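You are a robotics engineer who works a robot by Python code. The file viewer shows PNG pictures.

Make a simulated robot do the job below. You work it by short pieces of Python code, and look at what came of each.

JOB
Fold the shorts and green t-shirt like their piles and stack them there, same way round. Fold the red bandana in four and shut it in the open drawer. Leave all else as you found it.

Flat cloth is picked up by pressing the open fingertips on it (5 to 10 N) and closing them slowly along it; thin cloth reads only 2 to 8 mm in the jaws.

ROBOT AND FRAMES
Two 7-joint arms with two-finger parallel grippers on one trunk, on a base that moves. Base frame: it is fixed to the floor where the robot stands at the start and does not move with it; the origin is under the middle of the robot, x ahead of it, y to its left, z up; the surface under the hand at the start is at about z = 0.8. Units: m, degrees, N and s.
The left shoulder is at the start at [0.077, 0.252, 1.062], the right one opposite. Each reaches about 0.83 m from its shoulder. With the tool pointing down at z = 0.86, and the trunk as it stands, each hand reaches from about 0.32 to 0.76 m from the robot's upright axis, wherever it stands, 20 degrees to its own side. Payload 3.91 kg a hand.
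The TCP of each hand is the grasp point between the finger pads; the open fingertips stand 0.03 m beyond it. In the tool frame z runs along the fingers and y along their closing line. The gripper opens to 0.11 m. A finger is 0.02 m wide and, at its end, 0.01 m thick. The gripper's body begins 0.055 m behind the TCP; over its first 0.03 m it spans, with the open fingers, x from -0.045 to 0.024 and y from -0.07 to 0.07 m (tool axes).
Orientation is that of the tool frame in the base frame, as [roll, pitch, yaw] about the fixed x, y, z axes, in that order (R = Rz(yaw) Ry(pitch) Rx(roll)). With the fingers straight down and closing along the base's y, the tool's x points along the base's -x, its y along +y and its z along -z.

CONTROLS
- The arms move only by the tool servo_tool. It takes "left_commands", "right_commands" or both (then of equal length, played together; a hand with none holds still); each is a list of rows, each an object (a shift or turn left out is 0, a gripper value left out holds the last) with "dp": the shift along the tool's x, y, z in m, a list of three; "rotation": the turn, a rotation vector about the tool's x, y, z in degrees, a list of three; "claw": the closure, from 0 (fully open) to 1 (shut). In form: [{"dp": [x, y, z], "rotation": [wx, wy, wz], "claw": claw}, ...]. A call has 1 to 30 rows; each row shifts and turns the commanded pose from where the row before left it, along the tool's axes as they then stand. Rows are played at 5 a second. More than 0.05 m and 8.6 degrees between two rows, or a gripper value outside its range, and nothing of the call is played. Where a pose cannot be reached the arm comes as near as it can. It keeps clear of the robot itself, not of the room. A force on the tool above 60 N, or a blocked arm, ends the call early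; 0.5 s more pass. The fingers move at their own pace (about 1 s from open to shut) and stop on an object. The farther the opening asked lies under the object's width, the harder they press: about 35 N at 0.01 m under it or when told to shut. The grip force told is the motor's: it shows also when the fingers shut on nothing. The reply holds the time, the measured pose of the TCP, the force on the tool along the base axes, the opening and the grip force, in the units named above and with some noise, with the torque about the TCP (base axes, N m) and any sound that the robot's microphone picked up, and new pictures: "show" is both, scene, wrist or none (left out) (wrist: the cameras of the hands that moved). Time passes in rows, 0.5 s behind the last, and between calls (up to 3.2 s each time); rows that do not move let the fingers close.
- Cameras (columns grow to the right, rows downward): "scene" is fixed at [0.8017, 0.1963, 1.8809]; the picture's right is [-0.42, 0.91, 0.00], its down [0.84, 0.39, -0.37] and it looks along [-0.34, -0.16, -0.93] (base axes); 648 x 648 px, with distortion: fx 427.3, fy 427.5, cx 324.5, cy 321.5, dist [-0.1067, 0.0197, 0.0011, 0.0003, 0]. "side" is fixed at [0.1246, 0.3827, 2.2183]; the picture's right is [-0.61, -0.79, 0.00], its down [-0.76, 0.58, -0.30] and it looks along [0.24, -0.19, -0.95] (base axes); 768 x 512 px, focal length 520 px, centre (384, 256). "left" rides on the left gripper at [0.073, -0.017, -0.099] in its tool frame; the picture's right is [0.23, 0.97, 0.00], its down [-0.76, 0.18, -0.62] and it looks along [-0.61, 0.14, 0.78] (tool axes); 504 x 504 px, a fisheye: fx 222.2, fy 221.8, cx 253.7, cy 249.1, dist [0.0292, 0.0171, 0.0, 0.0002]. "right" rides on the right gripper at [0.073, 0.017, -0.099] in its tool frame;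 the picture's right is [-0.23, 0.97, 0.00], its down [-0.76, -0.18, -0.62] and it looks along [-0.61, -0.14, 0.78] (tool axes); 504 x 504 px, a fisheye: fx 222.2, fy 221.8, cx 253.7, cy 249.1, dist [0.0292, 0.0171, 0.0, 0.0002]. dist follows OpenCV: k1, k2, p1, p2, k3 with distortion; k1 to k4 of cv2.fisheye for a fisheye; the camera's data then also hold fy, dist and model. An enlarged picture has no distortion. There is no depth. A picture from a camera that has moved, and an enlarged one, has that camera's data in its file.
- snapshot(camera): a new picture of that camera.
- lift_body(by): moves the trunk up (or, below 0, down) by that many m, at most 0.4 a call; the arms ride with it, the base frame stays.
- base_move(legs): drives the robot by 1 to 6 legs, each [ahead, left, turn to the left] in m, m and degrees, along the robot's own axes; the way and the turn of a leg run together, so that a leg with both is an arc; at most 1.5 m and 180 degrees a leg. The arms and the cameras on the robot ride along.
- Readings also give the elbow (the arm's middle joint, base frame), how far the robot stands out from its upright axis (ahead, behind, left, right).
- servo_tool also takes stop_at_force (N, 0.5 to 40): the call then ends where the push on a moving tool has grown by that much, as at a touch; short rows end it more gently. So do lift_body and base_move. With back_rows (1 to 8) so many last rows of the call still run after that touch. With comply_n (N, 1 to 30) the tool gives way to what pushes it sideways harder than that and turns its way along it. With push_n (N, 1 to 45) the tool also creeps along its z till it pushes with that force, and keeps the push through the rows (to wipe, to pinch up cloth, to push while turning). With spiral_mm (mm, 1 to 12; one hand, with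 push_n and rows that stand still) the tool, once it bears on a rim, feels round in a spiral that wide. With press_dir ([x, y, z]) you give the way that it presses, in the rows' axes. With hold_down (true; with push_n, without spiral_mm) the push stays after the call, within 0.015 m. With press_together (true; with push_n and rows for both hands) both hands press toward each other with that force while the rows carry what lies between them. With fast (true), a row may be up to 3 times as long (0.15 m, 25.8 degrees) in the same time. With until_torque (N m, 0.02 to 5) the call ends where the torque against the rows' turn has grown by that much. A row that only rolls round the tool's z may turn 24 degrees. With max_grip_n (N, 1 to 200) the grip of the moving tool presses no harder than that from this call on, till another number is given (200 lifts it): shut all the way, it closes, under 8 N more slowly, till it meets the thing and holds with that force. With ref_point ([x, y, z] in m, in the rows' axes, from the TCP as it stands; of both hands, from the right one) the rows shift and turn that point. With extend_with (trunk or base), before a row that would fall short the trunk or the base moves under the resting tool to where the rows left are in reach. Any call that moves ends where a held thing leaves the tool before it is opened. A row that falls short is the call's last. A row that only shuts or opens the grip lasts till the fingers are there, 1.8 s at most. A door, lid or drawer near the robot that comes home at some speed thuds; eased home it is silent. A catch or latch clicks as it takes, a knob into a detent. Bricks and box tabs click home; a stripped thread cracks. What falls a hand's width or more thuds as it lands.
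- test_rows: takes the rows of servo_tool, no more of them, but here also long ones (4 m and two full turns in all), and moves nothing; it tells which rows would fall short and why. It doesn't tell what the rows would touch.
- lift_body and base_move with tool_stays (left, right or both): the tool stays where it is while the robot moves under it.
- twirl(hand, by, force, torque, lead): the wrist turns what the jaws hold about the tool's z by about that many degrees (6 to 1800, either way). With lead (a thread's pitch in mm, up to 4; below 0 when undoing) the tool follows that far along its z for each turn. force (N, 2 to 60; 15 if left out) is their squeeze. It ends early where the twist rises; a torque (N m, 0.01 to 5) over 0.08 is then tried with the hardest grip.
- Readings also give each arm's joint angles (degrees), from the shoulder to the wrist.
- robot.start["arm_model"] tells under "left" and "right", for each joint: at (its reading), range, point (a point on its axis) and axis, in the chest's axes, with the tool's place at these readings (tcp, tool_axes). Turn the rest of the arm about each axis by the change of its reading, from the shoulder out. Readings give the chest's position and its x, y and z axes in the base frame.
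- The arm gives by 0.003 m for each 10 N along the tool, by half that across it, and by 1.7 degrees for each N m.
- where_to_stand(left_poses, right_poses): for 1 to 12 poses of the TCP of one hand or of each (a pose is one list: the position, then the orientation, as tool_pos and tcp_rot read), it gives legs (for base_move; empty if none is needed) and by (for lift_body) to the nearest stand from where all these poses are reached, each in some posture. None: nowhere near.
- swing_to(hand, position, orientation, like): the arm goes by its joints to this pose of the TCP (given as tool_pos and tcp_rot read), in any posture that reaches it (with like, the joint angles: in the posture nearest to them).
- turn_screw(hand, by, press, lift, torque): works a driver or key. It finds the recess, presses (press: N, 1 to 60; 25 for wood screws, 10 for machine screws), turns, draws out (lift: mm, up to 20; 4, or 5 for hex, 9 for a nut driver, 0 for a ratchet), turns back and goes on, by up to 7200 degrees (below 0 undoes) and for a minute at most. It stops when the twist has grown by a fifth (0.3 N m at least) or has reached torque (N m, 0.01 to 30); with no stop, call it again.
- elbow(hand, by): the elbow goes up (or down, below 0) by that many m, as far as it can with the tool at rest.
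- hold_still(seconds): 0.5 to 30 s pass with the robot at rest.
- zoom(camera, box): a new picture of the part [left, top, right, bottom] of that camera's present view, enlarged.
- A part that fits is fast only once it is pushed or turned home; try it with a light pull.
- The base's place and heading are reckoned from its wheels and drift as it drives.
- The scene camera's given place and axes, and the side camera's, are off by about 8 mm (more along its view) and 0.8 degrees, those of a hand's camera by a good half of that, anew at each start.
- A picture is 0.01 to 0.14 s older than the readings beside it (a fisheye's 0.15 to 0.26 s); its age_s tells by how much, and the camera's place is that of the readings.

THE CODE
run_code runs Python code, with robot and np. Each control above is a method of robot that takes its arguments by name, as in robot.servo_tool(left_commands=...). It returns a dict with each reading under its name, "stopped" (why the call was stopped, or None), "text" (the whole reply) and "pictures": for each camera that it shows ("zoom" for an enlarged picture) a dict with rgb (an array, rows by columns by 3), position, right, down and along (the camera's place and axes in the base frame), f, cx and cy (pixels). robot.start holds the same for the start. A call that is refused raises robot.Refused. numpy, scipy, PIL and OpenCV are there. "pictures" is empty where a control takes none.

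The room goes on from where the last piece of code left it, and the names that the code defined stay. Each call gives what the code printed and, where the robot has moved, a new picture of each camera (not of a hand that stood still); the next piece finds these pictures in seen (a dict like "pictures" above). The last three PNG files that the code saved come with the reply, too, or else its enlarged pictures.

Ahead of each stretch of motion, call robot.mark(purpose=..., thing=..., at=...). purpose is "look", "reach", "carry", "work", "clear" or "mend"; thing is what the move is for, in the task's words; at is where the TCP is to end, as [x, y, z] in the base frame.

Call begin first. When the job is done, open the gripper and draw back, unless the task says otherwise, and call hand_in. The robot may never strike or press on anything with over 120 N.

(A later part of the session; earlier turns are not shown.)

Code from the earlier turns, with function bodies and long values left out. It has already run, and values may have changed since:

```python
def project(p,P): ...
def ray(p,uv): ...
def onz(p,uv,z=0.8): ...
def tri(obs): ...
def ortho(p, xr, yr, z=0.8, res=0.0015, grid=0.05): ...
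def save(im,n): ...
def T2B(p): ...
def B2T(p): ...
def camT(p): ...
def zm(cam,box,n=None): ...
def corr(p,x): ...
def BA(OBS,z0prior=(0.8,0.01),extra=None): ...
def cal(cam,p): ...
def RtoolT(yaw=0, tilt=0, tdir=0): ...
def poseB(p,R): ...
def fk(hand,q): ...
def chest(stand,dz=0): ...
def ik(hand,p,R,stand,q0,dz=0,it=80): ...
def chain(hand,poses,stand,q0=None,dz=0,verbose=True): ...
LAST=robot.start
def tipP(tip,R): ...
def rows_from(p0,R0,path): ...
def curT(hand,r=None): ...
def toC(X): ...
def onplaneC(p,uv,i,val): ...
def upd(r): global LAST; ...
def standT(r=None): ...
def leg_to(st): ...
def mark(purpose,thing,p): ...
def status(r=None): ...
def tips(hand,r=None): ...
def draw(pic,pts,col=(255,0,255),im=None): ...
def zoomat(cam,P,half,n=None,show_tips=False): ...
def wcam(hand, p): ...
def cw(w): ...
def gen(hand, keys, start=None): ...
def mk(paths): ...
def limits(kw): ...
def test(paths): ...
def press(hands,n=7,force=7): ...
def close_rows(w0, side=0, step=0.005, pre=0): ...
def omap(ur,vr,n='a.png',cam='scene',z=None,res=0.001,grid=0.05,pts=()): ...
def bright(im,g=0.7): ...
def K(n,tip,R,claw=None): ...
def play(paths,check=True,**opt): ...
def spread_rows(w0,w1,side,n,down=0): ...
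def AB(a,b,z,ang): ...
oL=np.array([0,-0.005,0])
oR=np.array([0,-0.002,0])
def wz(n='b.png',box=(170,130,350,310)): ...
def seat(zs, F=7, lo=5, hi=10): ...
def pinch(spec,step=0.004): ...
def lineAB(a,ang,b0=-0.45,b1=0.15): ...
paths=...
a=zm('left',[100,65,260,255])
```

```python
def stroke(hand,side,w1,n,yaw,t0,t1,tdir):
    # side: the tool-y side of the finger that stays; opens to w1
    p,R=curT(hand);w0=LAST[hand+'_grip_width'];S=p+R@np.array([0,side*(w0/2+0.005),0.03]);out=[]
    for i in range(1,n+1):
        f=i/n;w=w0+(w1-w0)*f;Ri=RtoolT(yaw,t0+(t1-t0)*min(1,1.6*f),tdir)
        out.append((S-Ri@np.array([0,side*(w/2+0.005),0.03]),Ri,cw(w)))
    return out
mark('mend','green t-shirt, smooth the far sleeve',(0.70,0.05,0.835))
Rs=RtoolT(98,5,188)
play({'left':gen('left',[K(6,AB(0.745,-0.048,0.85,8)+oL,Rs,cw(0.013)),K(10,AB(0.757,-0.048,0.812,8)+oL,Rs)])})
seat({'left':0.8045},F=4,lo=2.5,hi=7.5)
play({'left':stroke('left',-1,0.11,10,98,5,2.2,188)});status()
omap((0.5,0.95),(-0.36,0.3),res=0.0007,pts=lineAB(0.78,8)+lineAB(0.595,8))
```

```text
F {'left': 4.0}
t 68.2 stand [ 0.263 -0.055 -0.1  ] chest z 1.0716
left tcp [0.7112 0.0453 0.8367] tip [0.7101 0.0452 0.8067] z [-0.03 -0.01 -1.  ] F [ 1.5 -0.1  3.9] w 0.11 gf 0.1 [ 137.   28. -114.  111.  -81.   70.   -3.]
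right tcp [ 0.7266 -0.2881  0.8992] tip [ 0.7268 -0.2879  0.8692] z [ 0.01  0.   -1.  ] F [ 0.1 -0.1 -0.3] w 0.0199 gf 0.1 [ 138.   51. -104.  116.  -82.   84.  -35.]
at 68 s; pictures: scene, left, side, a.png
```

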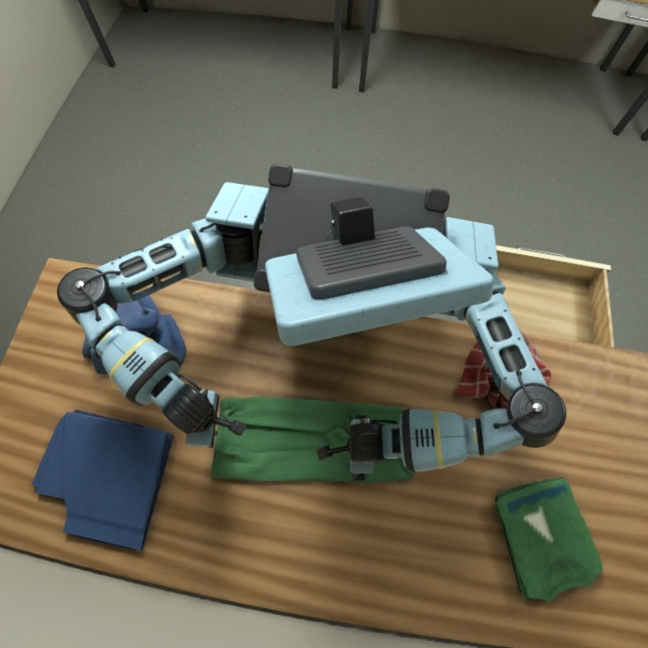

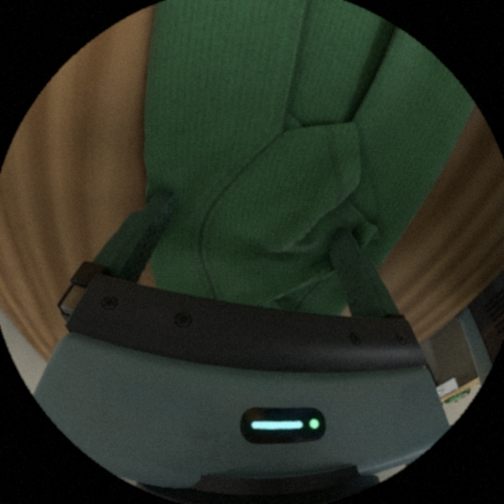

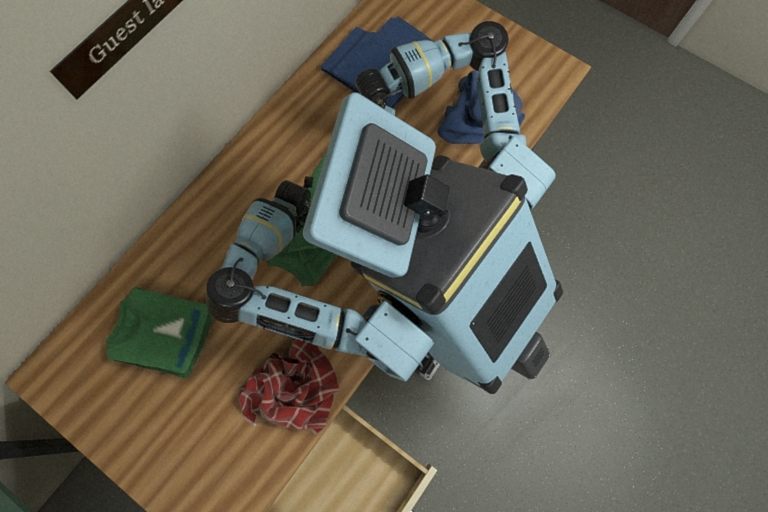

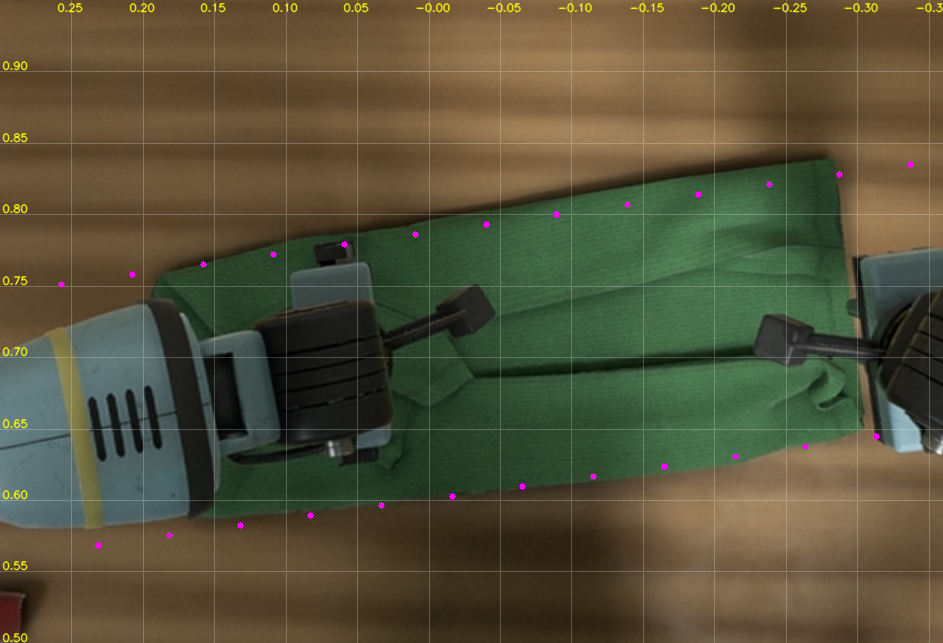

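```python
def seg_d(a,b,c,d):
    s=np.linspace(0,1,12)[:,None];P=a+s*(b-a);Q=c+s*(d-c)
    return np.min(np.linalg.norm(P[:,None]-Q[None],axis=-1))
def caps(hand,q,stand,dz=0):
    c,C=chest(stand,dz);pp,RR,ax,pts=fk(hand,q);W=lambda x:C@x+c
    t=lambda v:W(pp+RR@np.array(v));cy=-0.017 if hand=='left' else 0.017
    return {'upper':(W(pts[1]),W(pts[3]),0.05),'fore':(W(pts[3]),W(pts[5]),0.055),'wrist':(W(pts[5]),t((0,0,-0.1)),0.048),
            'body':(t((-0.005,-0.045,-0.075)),t((-0.005,0.045,-0.075)),0.03),'mot':(t((-0.03,0,-0.07)),t((-0.03,0,-0.085)),0.02),'cam':(t((0.075,cy,-0.105)),t((0.04,cy,-0.13)),0.02)}
def clear(ql,qr,stand,dz=0):
    A=caps('left',ql,stand,dz);B=caps('right',qr,stand,dz)
    return min((round(seg_d(a[0],a[1],b[0],b[1])-a[2]-b[2],3),i,j) for i,a in A.items() for j,b in B.items())
def both(seq,stand,ql=None,qr=None,dz=0):
    ql=np.array(LAST['left_joint angles'] if ql is None else ql,float);qr=np.array(LAST['right_joint angles'] if qr is None else qr,float)
    for L,Rr in seq:
        ql,e1,r1,_=ik('left',*L,stand,ql,dz);qr,e2,r2,_=ik('right',*Rr,stand,qr,dz)
        print('L',np.round(L[0],2),'%.3f'%e1,np.round(ql).astype(int),'R',np.round(Rr[0],2),'%.3f'%e2,np.round(qr).astype(int),clear(ql,qr,stand,dz))
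    return ql,qr
an=8.7
seq=[(tipP(AB(0.762,0.05,0.85,an),RtoolT(140)),tipP(AB(0.607,-0.15,0.87,an),RtoolT(-30)))]
seq+=[(tipP(AB(0.762,b,z,an),RtoolT(180+an)),tipP(AB(0.607,b,z,an),RtoolT(an))) for b,z in[(0.05,0.803),(-0.06,0.92),(-0.166,1.0),(-0.27,0.92),(-0.36,0.83),(-0.41,0.82)]]
both(seq,standT());
```

```text
L [0.75 0.16 0.88] 0.000 [ 145   45 -118  112  -79   74   22] R [ 0.62 -0.06  0.9 ] 0.000 [136  14 -97 119 -80  81 -47] (np.float64(0.107), 'body', 'body')
L [0.75 0.16 0.83] 0.000 [ 142   43 -123  112  -83   68   72] R [0.59 0.14 0.83] 0.001 [113 -20 -90  84 -99  92 -85] (np.float64(0.034), 'fore', 'fore')
L [0.76 0.06 0.95] 0.000 [ 150   27 -112  102  -67   78   76] R [0.61 0.03 0.95] 0.000 [122  -3 -77 104 -87 103 -81] (np.float64(0.037), 'fore', 'fore')
L [ 0.78 -0.05  1.03] 0.000 [ 153   10 -105   81  -59   86   75] R [ 0.63 -0.07  1.03] 0.000 [127  13 -66 114 -75 111 -84] (np.float64(0.036), 'fore', 'fore')
L [ 0.79 -0.15  0.95] 0.000 [ 143   -9 -108   63  -62   82   75] R [ 0.64 -0.18  0.95] 0.000 [116  33 -67 128 -83 108 -94] (np.float64(0.036), 'fore', 'fore')
L [ 0.81 -0.24  0.86] 0.021 [121 -20 -90  46 -92  87  75] R [ 0.65 -0.26  0.86] 0.000 [ 103   52  -71  132  -96  101 -112] (np.float64(0.035), 'fore', 'fore')
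L [ 0.82 -0.29  0.85] 0.056 [ 116  -20  -84   49 -101   86   78] R [ 0.66 -0.31  0.85] 0.000 [ 101   61  -70  131  -97   98 -121] (np.float64(0.044), 'fore', 'fore')
at 68 s; pictures: none, as the robot has not moved
```

```python
mark('reach','green t-shirt, shoulders',(0.75,0.16,0.835))
pl,Rl=curT('left');pr,Rr=curT('right')
RL=RtoolT(180+an);RR=RtoolT(an)
paths={'left':gen('left',[(3,pl+[0,0.004,0.03],Rl),K(14,AB(0.766,0.04,0.85,an)+oL,RtoolT(180),cw(0.04)),K(19,AB(0.766,0.044,0.814,an)+oL,RL)]),
       'right':gen('right',[K(8,AB(0.615,-0.18,0.875,an)+oR,RtoolT(-35)),K(15,AB(0.612,0.03,0.85,an)+oR,RtoolT(an),cw(0.04)),K(19,AB(0.614,0.044,0.814,an)+oR,RR)])}
print(limits(mk(paths)))
play(paths);status();wz()
```

```text
{'left_commands': (19, np.float64(0.014), np.float64(10.5)), 'right_commands': (19, np.float64(0.038), np.float64(8.3))}
{'left_commands': (19, np.float64(0.014), np.float64(10.5)), 'right_commands': (19, np.float64(0.038), np.float64(8.3))} right hand would fall short: row 15, 16, 17, 18, 19 (row 15: the arm would meet the robot's body; short by 0.012 m and 1.0 degrees; no clear posture reaches the last pose from here; it does with the base 0.071 m ahead and 0.071 to the left; it does with the tool turned by [14.0, 6.0, 0.0] degrees about the base axes; with extend_with the robot looks for a place from which the rows are in reach)
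Traceback (most recent call last):
  File "code39", line 8, in <module>
    play(paths);status();wz()
    ~~~~^^^^^^^
  File "code28", line 11, in play
    print(limits(kw),t);raise RuntimeError('would fall short')
                        ^^^^^^^^^^^^^^^^^^^^^^^^^^^^^^^^^^^^^^
RuntimeError: would fall short
at 68 s; pictures: scene, side
```

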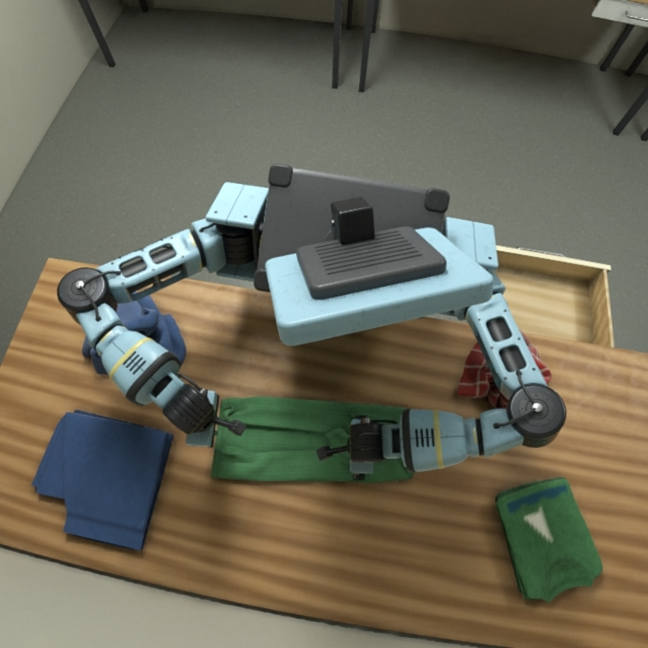

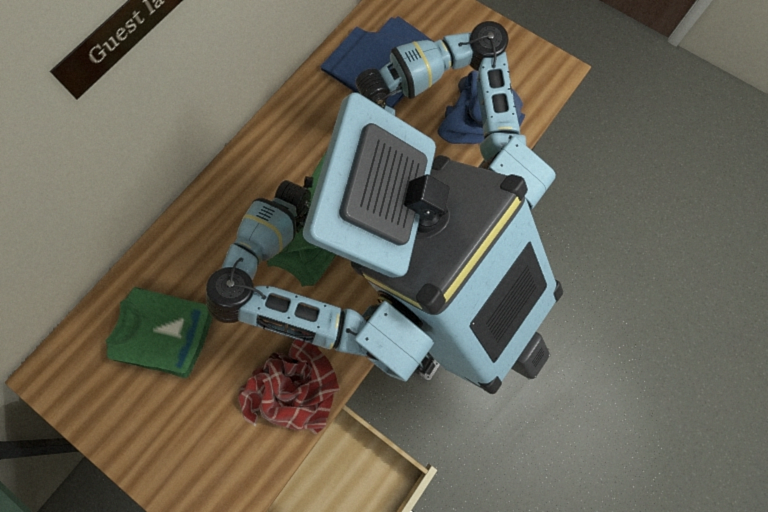

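```python
pl,Rl=curT('left');pr,Rr=curT('right')
play({'left':gen('left',[(3,pl+[0.002,0,0.03],Rl),(8,pl+[0.03,0,0.055],RtoolT(128),cw(0.06))]),'right':gen('right',[(8,pr+[-0.05,0.1,0.0],RtoolT(-50),cw(0.04))])})
r=upd(robot.base_move(legs=[[-0.005,0.10,0.0]]))
paths={'left':gen('left',[K(10,AB(0.766,0.044,0.84,an)+oL,RtoolT(182),cw(0.04)),K(14,AB(0.766,0.044,0.814,an)+oL,RL)]),
       'right':gen('right',[K(10,AB(0.612,0.03,0.845,an)+oR,RtoolT(2),cw(0.04)),K(14,AB(0.614,0.044,0.814,an)+oR,RR)])}
print(limits(mk(paths)))
play(paths);status();wz()
```

```text
{'left_commands': (14, np.float64(0.008), np.float64(6.8)), 'right_commands': (14, np.float64(0.029), np.float64(6.5))}
t 75.1 stand [ 0.251  0.045 -0.1  ] chest z 1.0732
left tcp [0.7504 0.1535 0.8439] tip [0.7503 0.1535 0.8139] z [-0. -0. -1.] F [ 0.2 -0.1 -0.1] w 0.0401 gf 0.1 [ 142.   24. -120.  103.  -76.   65.   80.]
right tcp [0.5997 0.1333 0.8439] tip [0.5997 0.1332 0.8139] z [-0. -0. -1.] F [ 0.   0.  -0.2] w 0.0379 gf 0.1 [127.  -2. -99. 106. -88.  80. -82.]
at 75 s; pictures: scene, right, left, side, b.png
```

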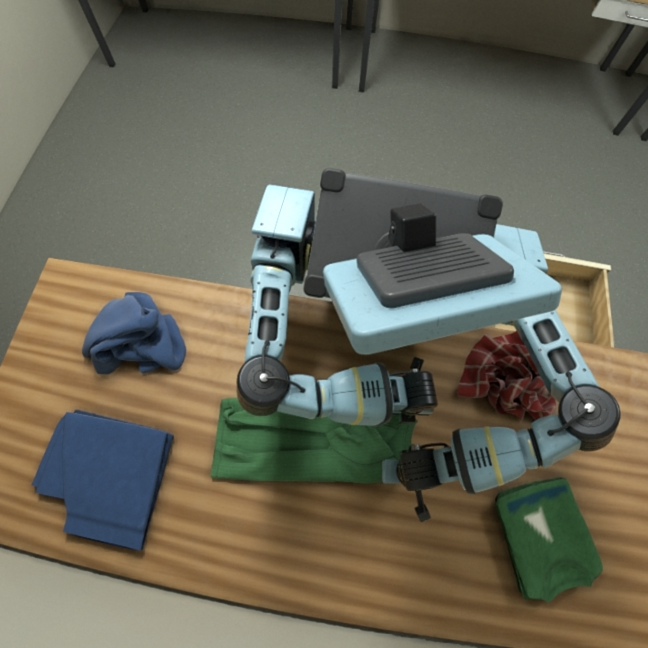

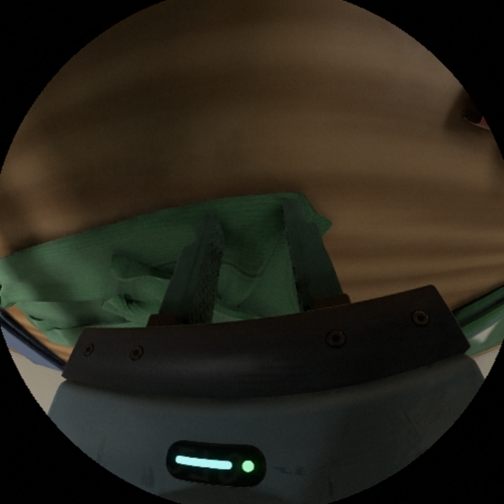

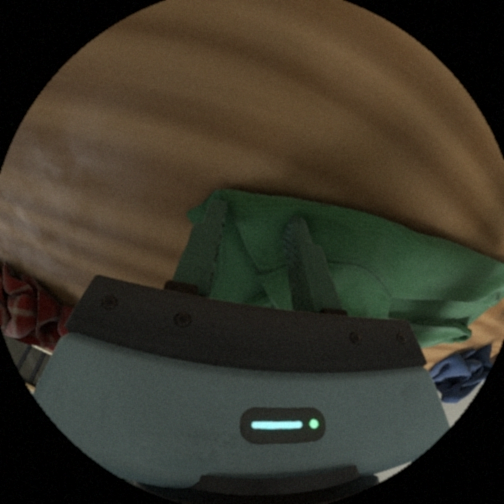

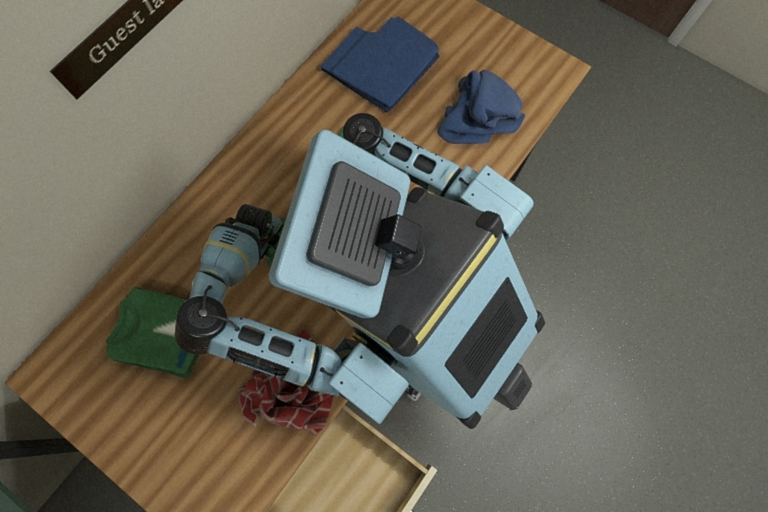

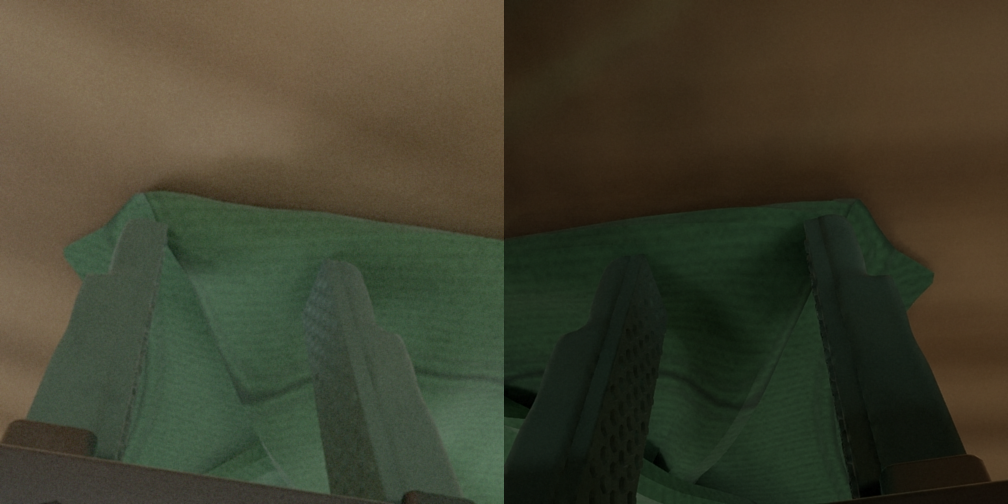

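```python
RL=RtoolT(180+an,2,an-90);RR=RtoolT(an,2,an-90)
play({'left':gen('left',[K(2,AB(0.765,0.043,0.808,an)+oL,RL)]),'right':gen('right',[K(2,AB(0.616,0.043,0.808,an)+oR,RR)])})
seat({'left':0.802,'right':0.802},F=9,lo=6.5,hi=11.5);pinch({'left':1,'right':-1},0.005);status();wz()
```

```text
F {'left': 6.7, 'right': 10.3}
t 78.7 stand [ 0.251  0.045 -0.1  ] chest z 1.072
left tcp [0.7524 0.1369 0.8321] tip [0.7526 0.1359 0.8021] z [ 0.01 -0.03 -1.  ] F [-0.5  1.   4.7] w 0.0071 gf 4.6 [ 140.   23. -120.  102.  -77.   63.   81.]
right tcp [0.6047 0.1199 0.8337] tip [0.605  0.1191 0.8037] z [ 0.01 -0.03 -1.  ] F [0.  2.8 8.6] w 0.0052 gf 5.2 [ 128.   -1. -101.  107.  -88.   79.  -82.]
at 79 s; pictures: scene, right, left, side, b.png
```

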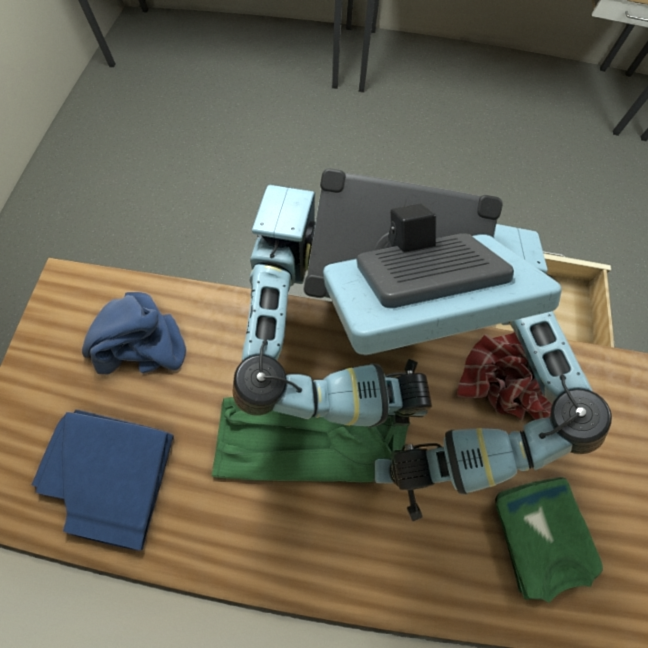

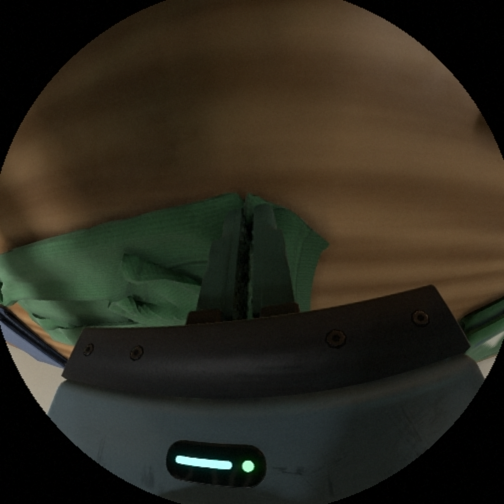

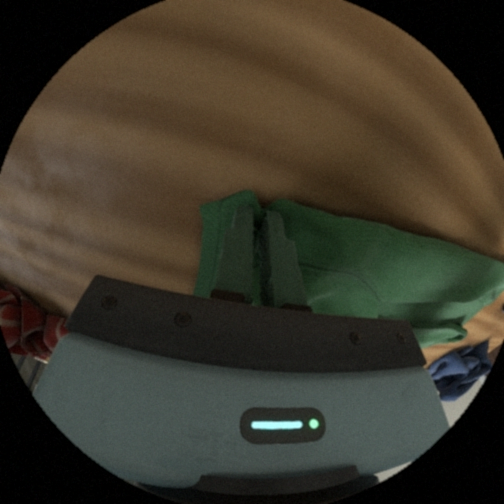

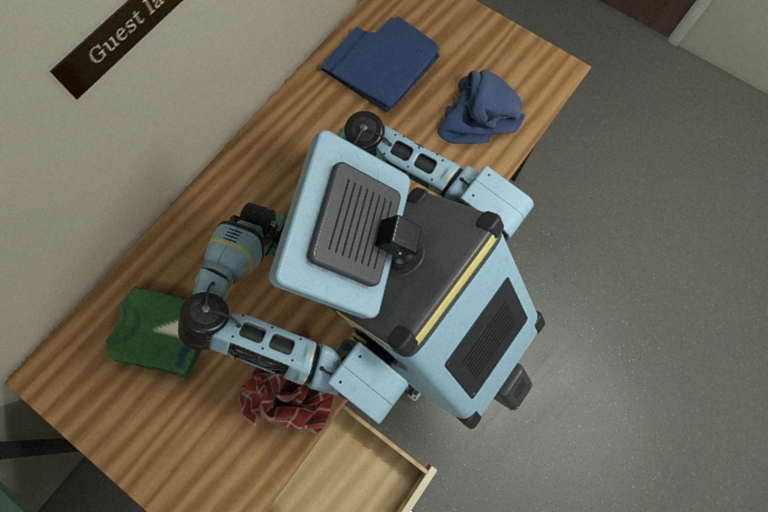

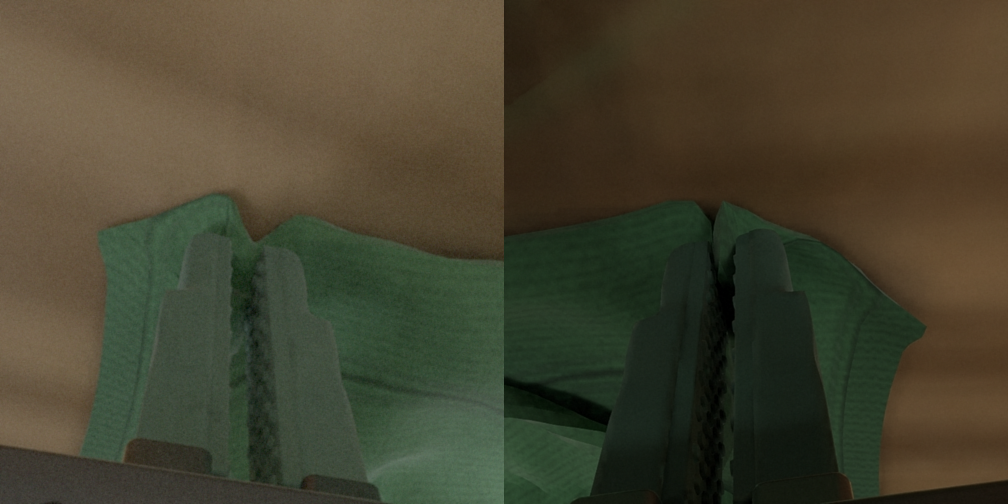

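```python
mark('work','green t-shirt, fold in half',(0.807,-0.21,0.86))
def toAB(p,ang):
    c,s=np.cos(np.radians(ang)),np.sin(np.radians(ang));return np.array([p[0]*c+p[1]*s,-p[0]*s+p[1]*c,p[2]])
aL,aR=0.766,0.614
RL=RtoolT(180+an);RR=RtoolT(an)
ks=[(3,0.005,0.832),(8,-0.075,0.915),(13,-0.158,0.978)]
play({'left':gen('left',[K(n,AB(aL,b,z,an)+oL,RL) for n,b,z in ks]),'right':gen('right',[K(n,AB(aR,b,z,an)+oR,RR) for n,b,z in ks])})
r=upd(robot.base_move(legs=[[0.0,-0.19,0.0]],tool_stays='both'));status()
omap((0.5,0.95),(-0.40,0.2),res=0.0007,pts=lineAB(0.782,an)+lineAB(0.598,an))
```

```text
t 86.5 stand [ 0.252 -0.149  0.1  ] chest z 1.0737
left tcp [ 0.78   -0.0475  1.0059] tip [ 0.78   -0.0476  0.9759] z [ 0. -0. -1.] F [-0.5 -0.3 -0.1] w 0.0029 gf 33.5 [ 152.   23. -108.   90.  -63.   84.   70.]
right tcp [ 0.6315 -0.0684  1.0049] tip [ 0.6315 -0.0685  0.9749] z [-0.   -0.01 -1.  ] F [ 0.5  0.3 -0.2] w 0.0046 gf 3.0 [143.   1. -87.  97. -69.  91. -92.]
at 87 s; pictures: scene, right, left, side, a.png
```

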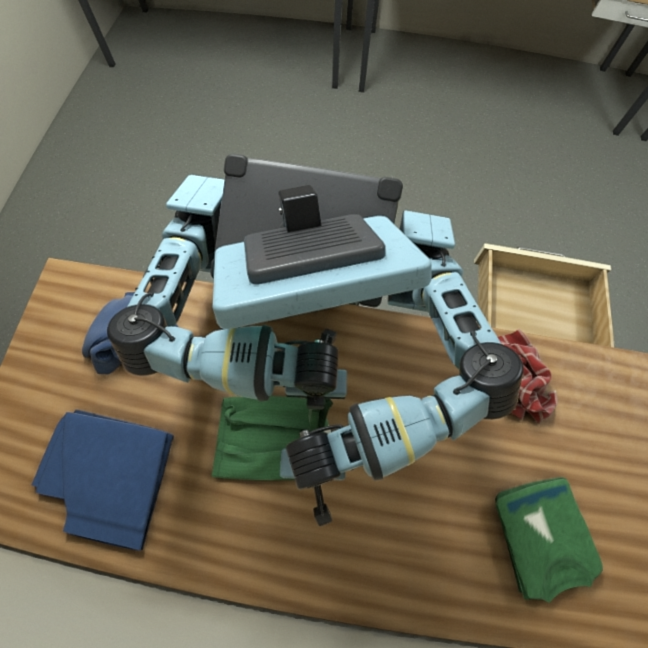

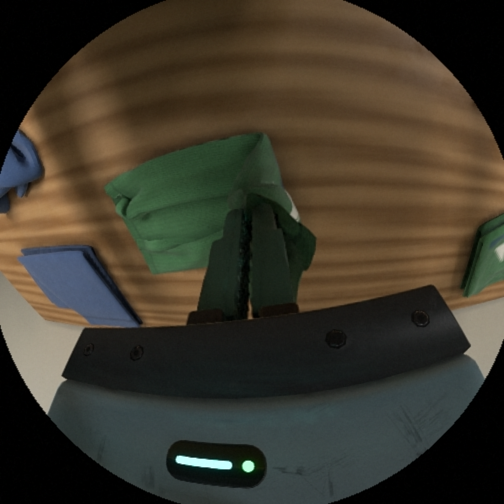

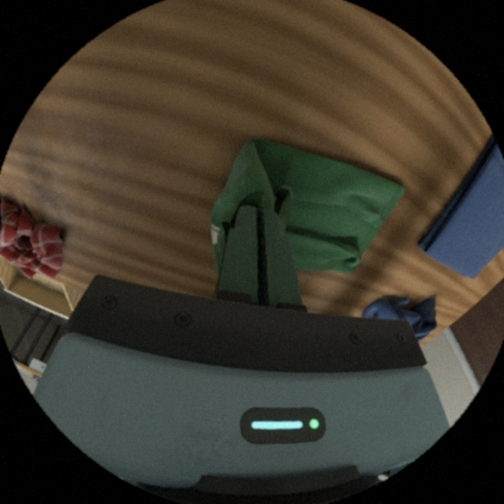

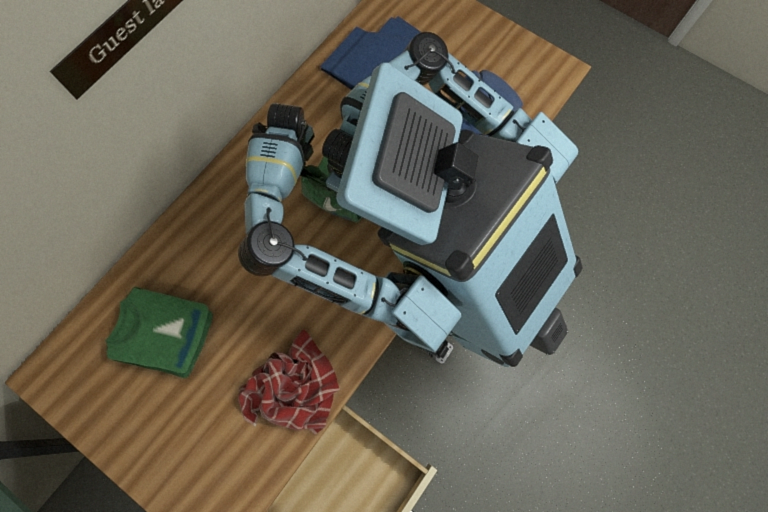

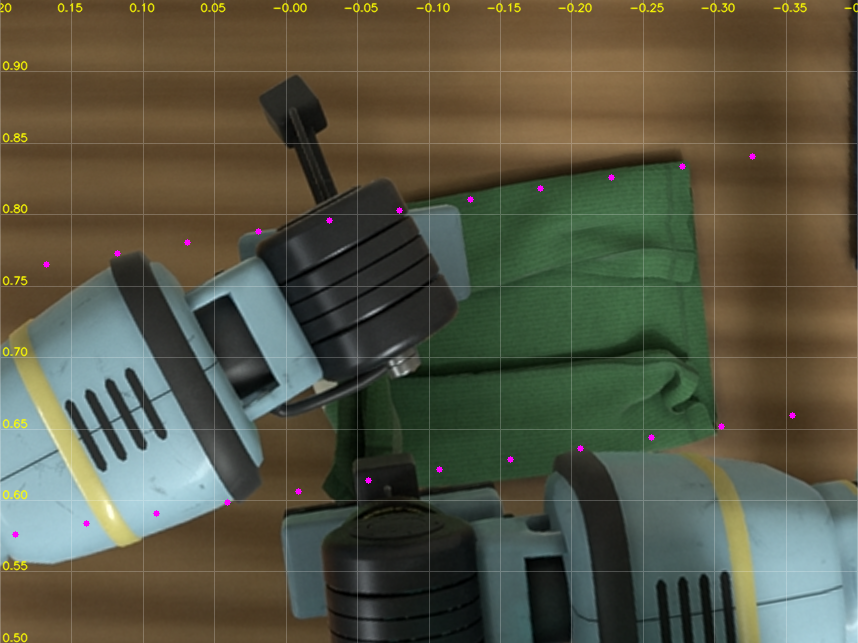

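```python
ks=[(4,-0.205,0.962),(9,-0.285,0.885),(14,-0.338,0.830)]
play({'left':gen('left',[K(n,AB(aL+0.002,b,z,an)+oL,RL) for n,b,z in ks]),'right':gen('right',[K(n,AB(aR-0.002,b,z,an)+oR,RR) for n,b,z in ks])});status()
omap((0.5,0.95),(-0.40,0.2),res=0.0007,pts=lineAB(0.782,an)+lineAB(0.598,an));wz(box=(90,120,410,300))
```

```text
t 90.7 stand [ 0.252 -0.149  0.1  ] chest z 1.0736
left tcp [ 0.8093 -0.2233  0.8599] tip [ 0.8093 -0.2234  0.8299] z [ 0. -0. -1.] F [-1.2  0.1  0.3] w 0.0029 gf 33.4 [ 133.   -8. -111.   61.  -69.   76.   72.]
right tcp [ 0.6558 -0.2435  0.8602] tip [ 0.6557 -0.2435  0.8302] z [-0. -0. -1.] F [1.  0.6 0.4] w 0.0049 gf 4.1 [ 130.   32. -101.  122.  -88.   81.  -99.]
at 91 s; pictures: scene, right, left, side, a.png, b.png
```

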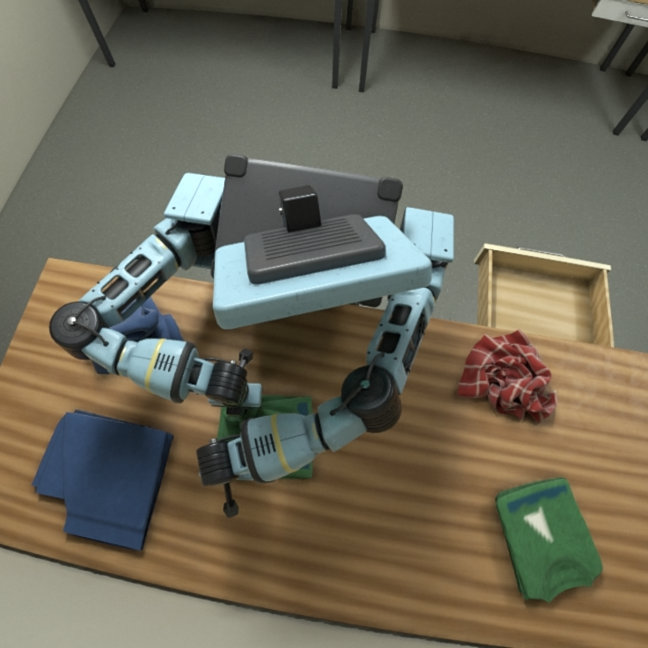

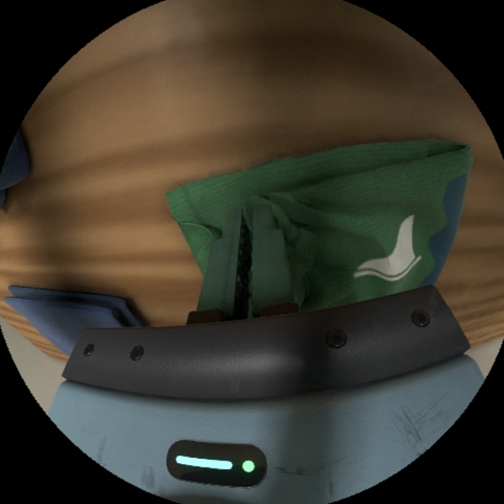

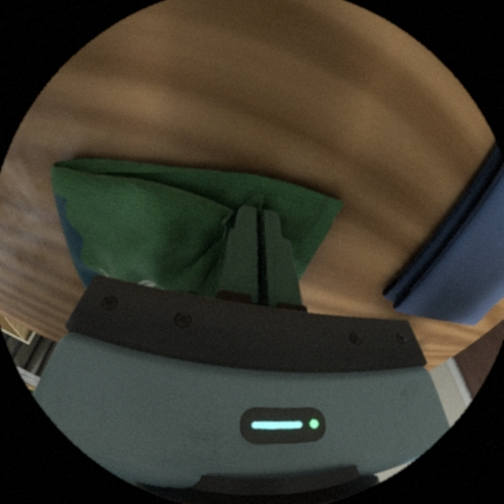

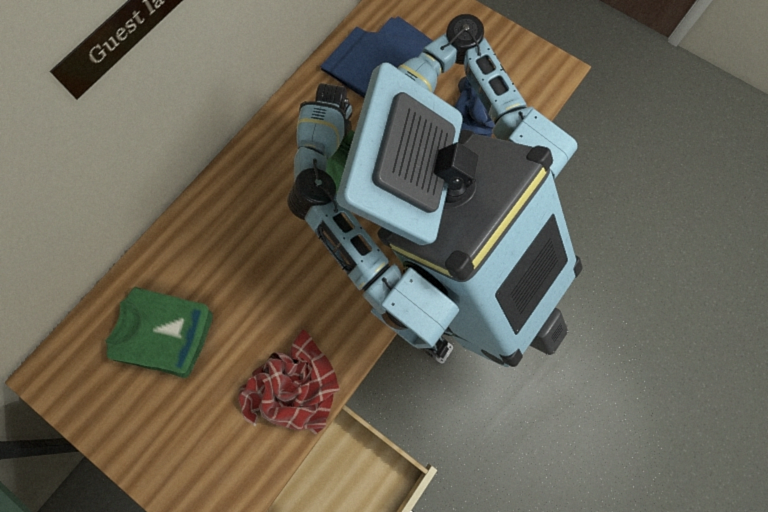

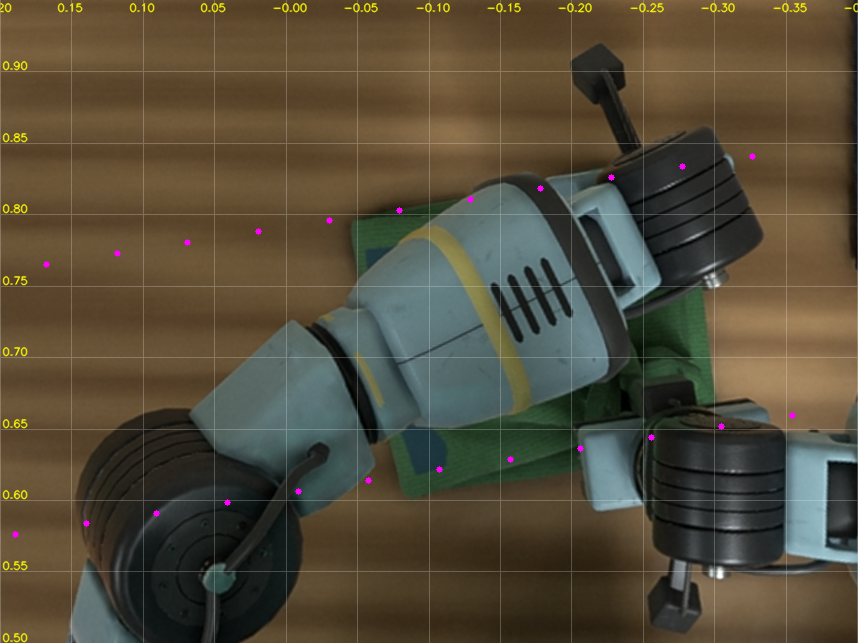

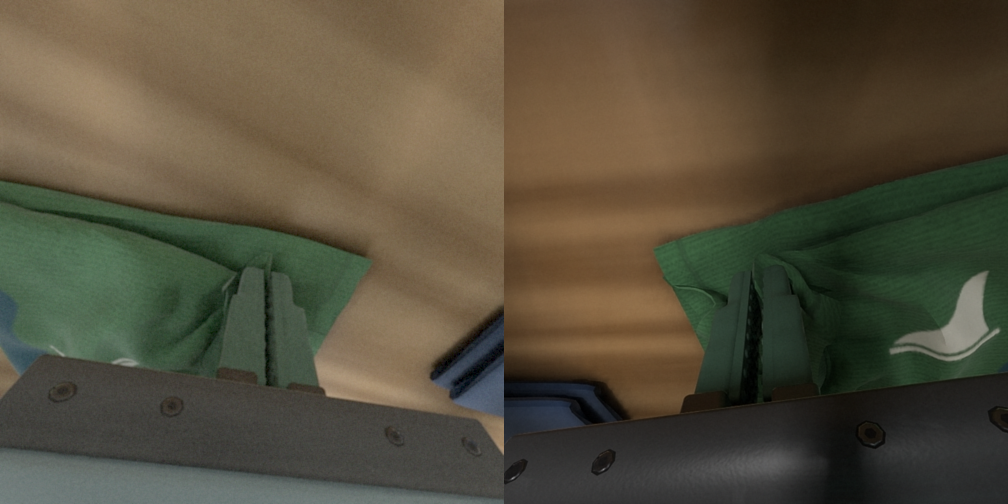

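```python
mark('clear','green t-shirt, collar edge',(0.80,-0.25,0.90))
ks=[(4,-0.334,0.826,cw(0.055)),(6,-0.338,0.817,None),(13,-0.405,0.814,cw(0.035)),(16,-0.405,0.86,None)]
paths={'left':gen('left',[K(n,AB(aL,b,z,an)+oL,RL,c) for n,b,z,c in ks]),'right':gen('right',[K(n,AB(aR+0.002,b,z+0.002,an)+oR,RR,c) for n,b,z,c in ks])}
play(paths);status()
wz(box=(130,90,450,300))
```

```text
{'left_commands': (16, np.float64(0.021), np.float64(0.1)), 'right_commands': (16, np.float64(0.021), np.float64(0.1))} left hand would fall short: row 11, 12, 15, 16 (row 11: the arm would meet the robot's body; short by 0.012 m and 0.0 degrees; no clear posture reaches the last pose from here; it does with the base 0.0 m ahead and -0.1 to the left; it does with the tool turned by [-5.0, -14.0, 0.0] degrees about the base axes; with extend_with the robot looks for a place from which the rows are in reach)
Traceback (most recent call last):
  File "code44", line 5, in <module>
    play(paths);status()
    ~~~~^^^^^^^
  File "code28", line 11, in play
    print(limits(kw),t);raise RuntimeError('would fall short')
                        ^^^^^^^^^^^^^^^^^^^^^^^^^^^^^^^^^^^^^^
RuntimeError: would fall short
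at 91 s; pictures: scene, side
```

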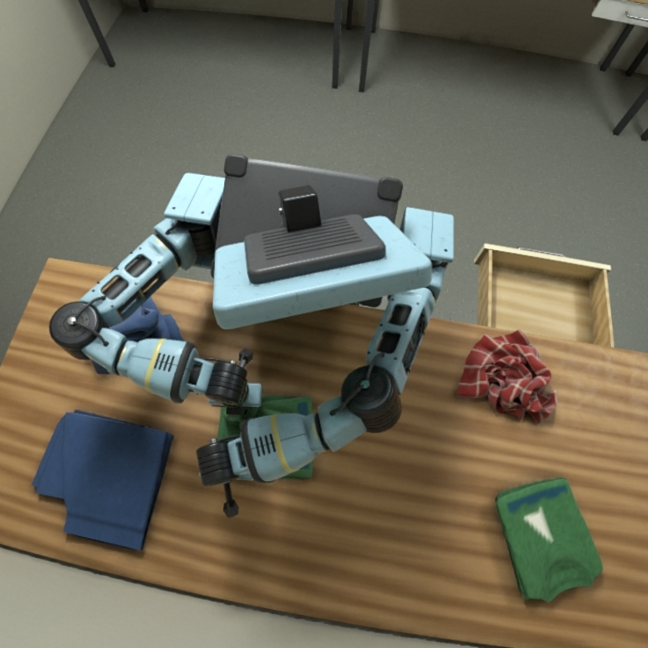

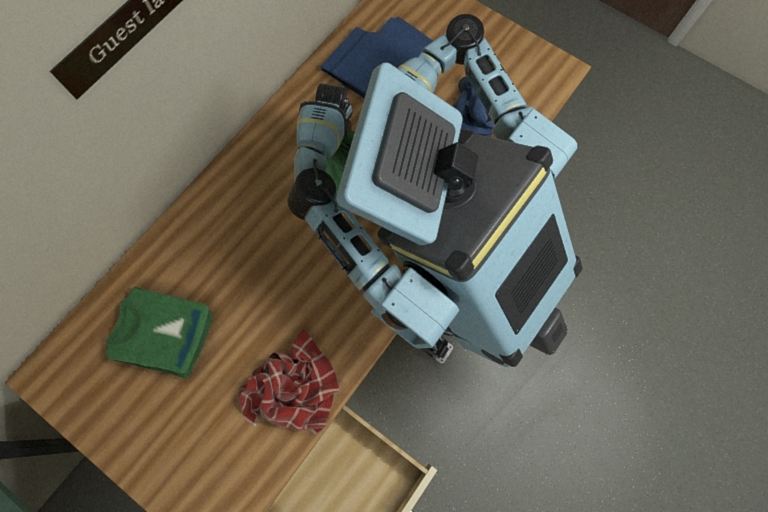

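```python
ks=[(4,-0.334,0.826,0,cw(0.055)),(6,-0.339,0.819,3,None),(13,-0.405,0.8185,15,cw(0.035)),(16,-0.395,0.865,15,None)]
paths={'left':gen('left',[K(n,AB(aL,b,z,an)+oL,RtoolT(180+an,t,an-90),c) for n,b,z,t,c in ks]),'right':gen('right',[K(n,AB(aR+0.002,b,z+0.002,an)+oR,RtoolT(an,t,an-90),c) for n,b,z,t,c in ks])}
play(paths);status()
wz(box=(130,90,450,300))
```

```text
t 94.4 stand [ 0.252 -0.149  0.1  ] chest z 1.074
left tcp [ 0.8171 -0.2717  0.8942] tip [ 0.8181 -0.2793  0.8652] z [ 0.04 -0.25 -0.97] F [-0.1 -0.2  0. ] w 0.0353 gf 0.0 [ 133.   -7. -106.   60.  -67.   67.   72.]
right tcp [ 0.6669 -0.292   0.8961] tip [ 0.6682 -0.2995  0.8671] z [ 0.04 -0.25 -0.97] F [ 0.1  0.1 -0.2] w 0.0348 gf 0.0 [ 137.   31. -103.  122.  -85.   93. -100.]
at 94 s; pictures: scene, right, left, side, b.png
```

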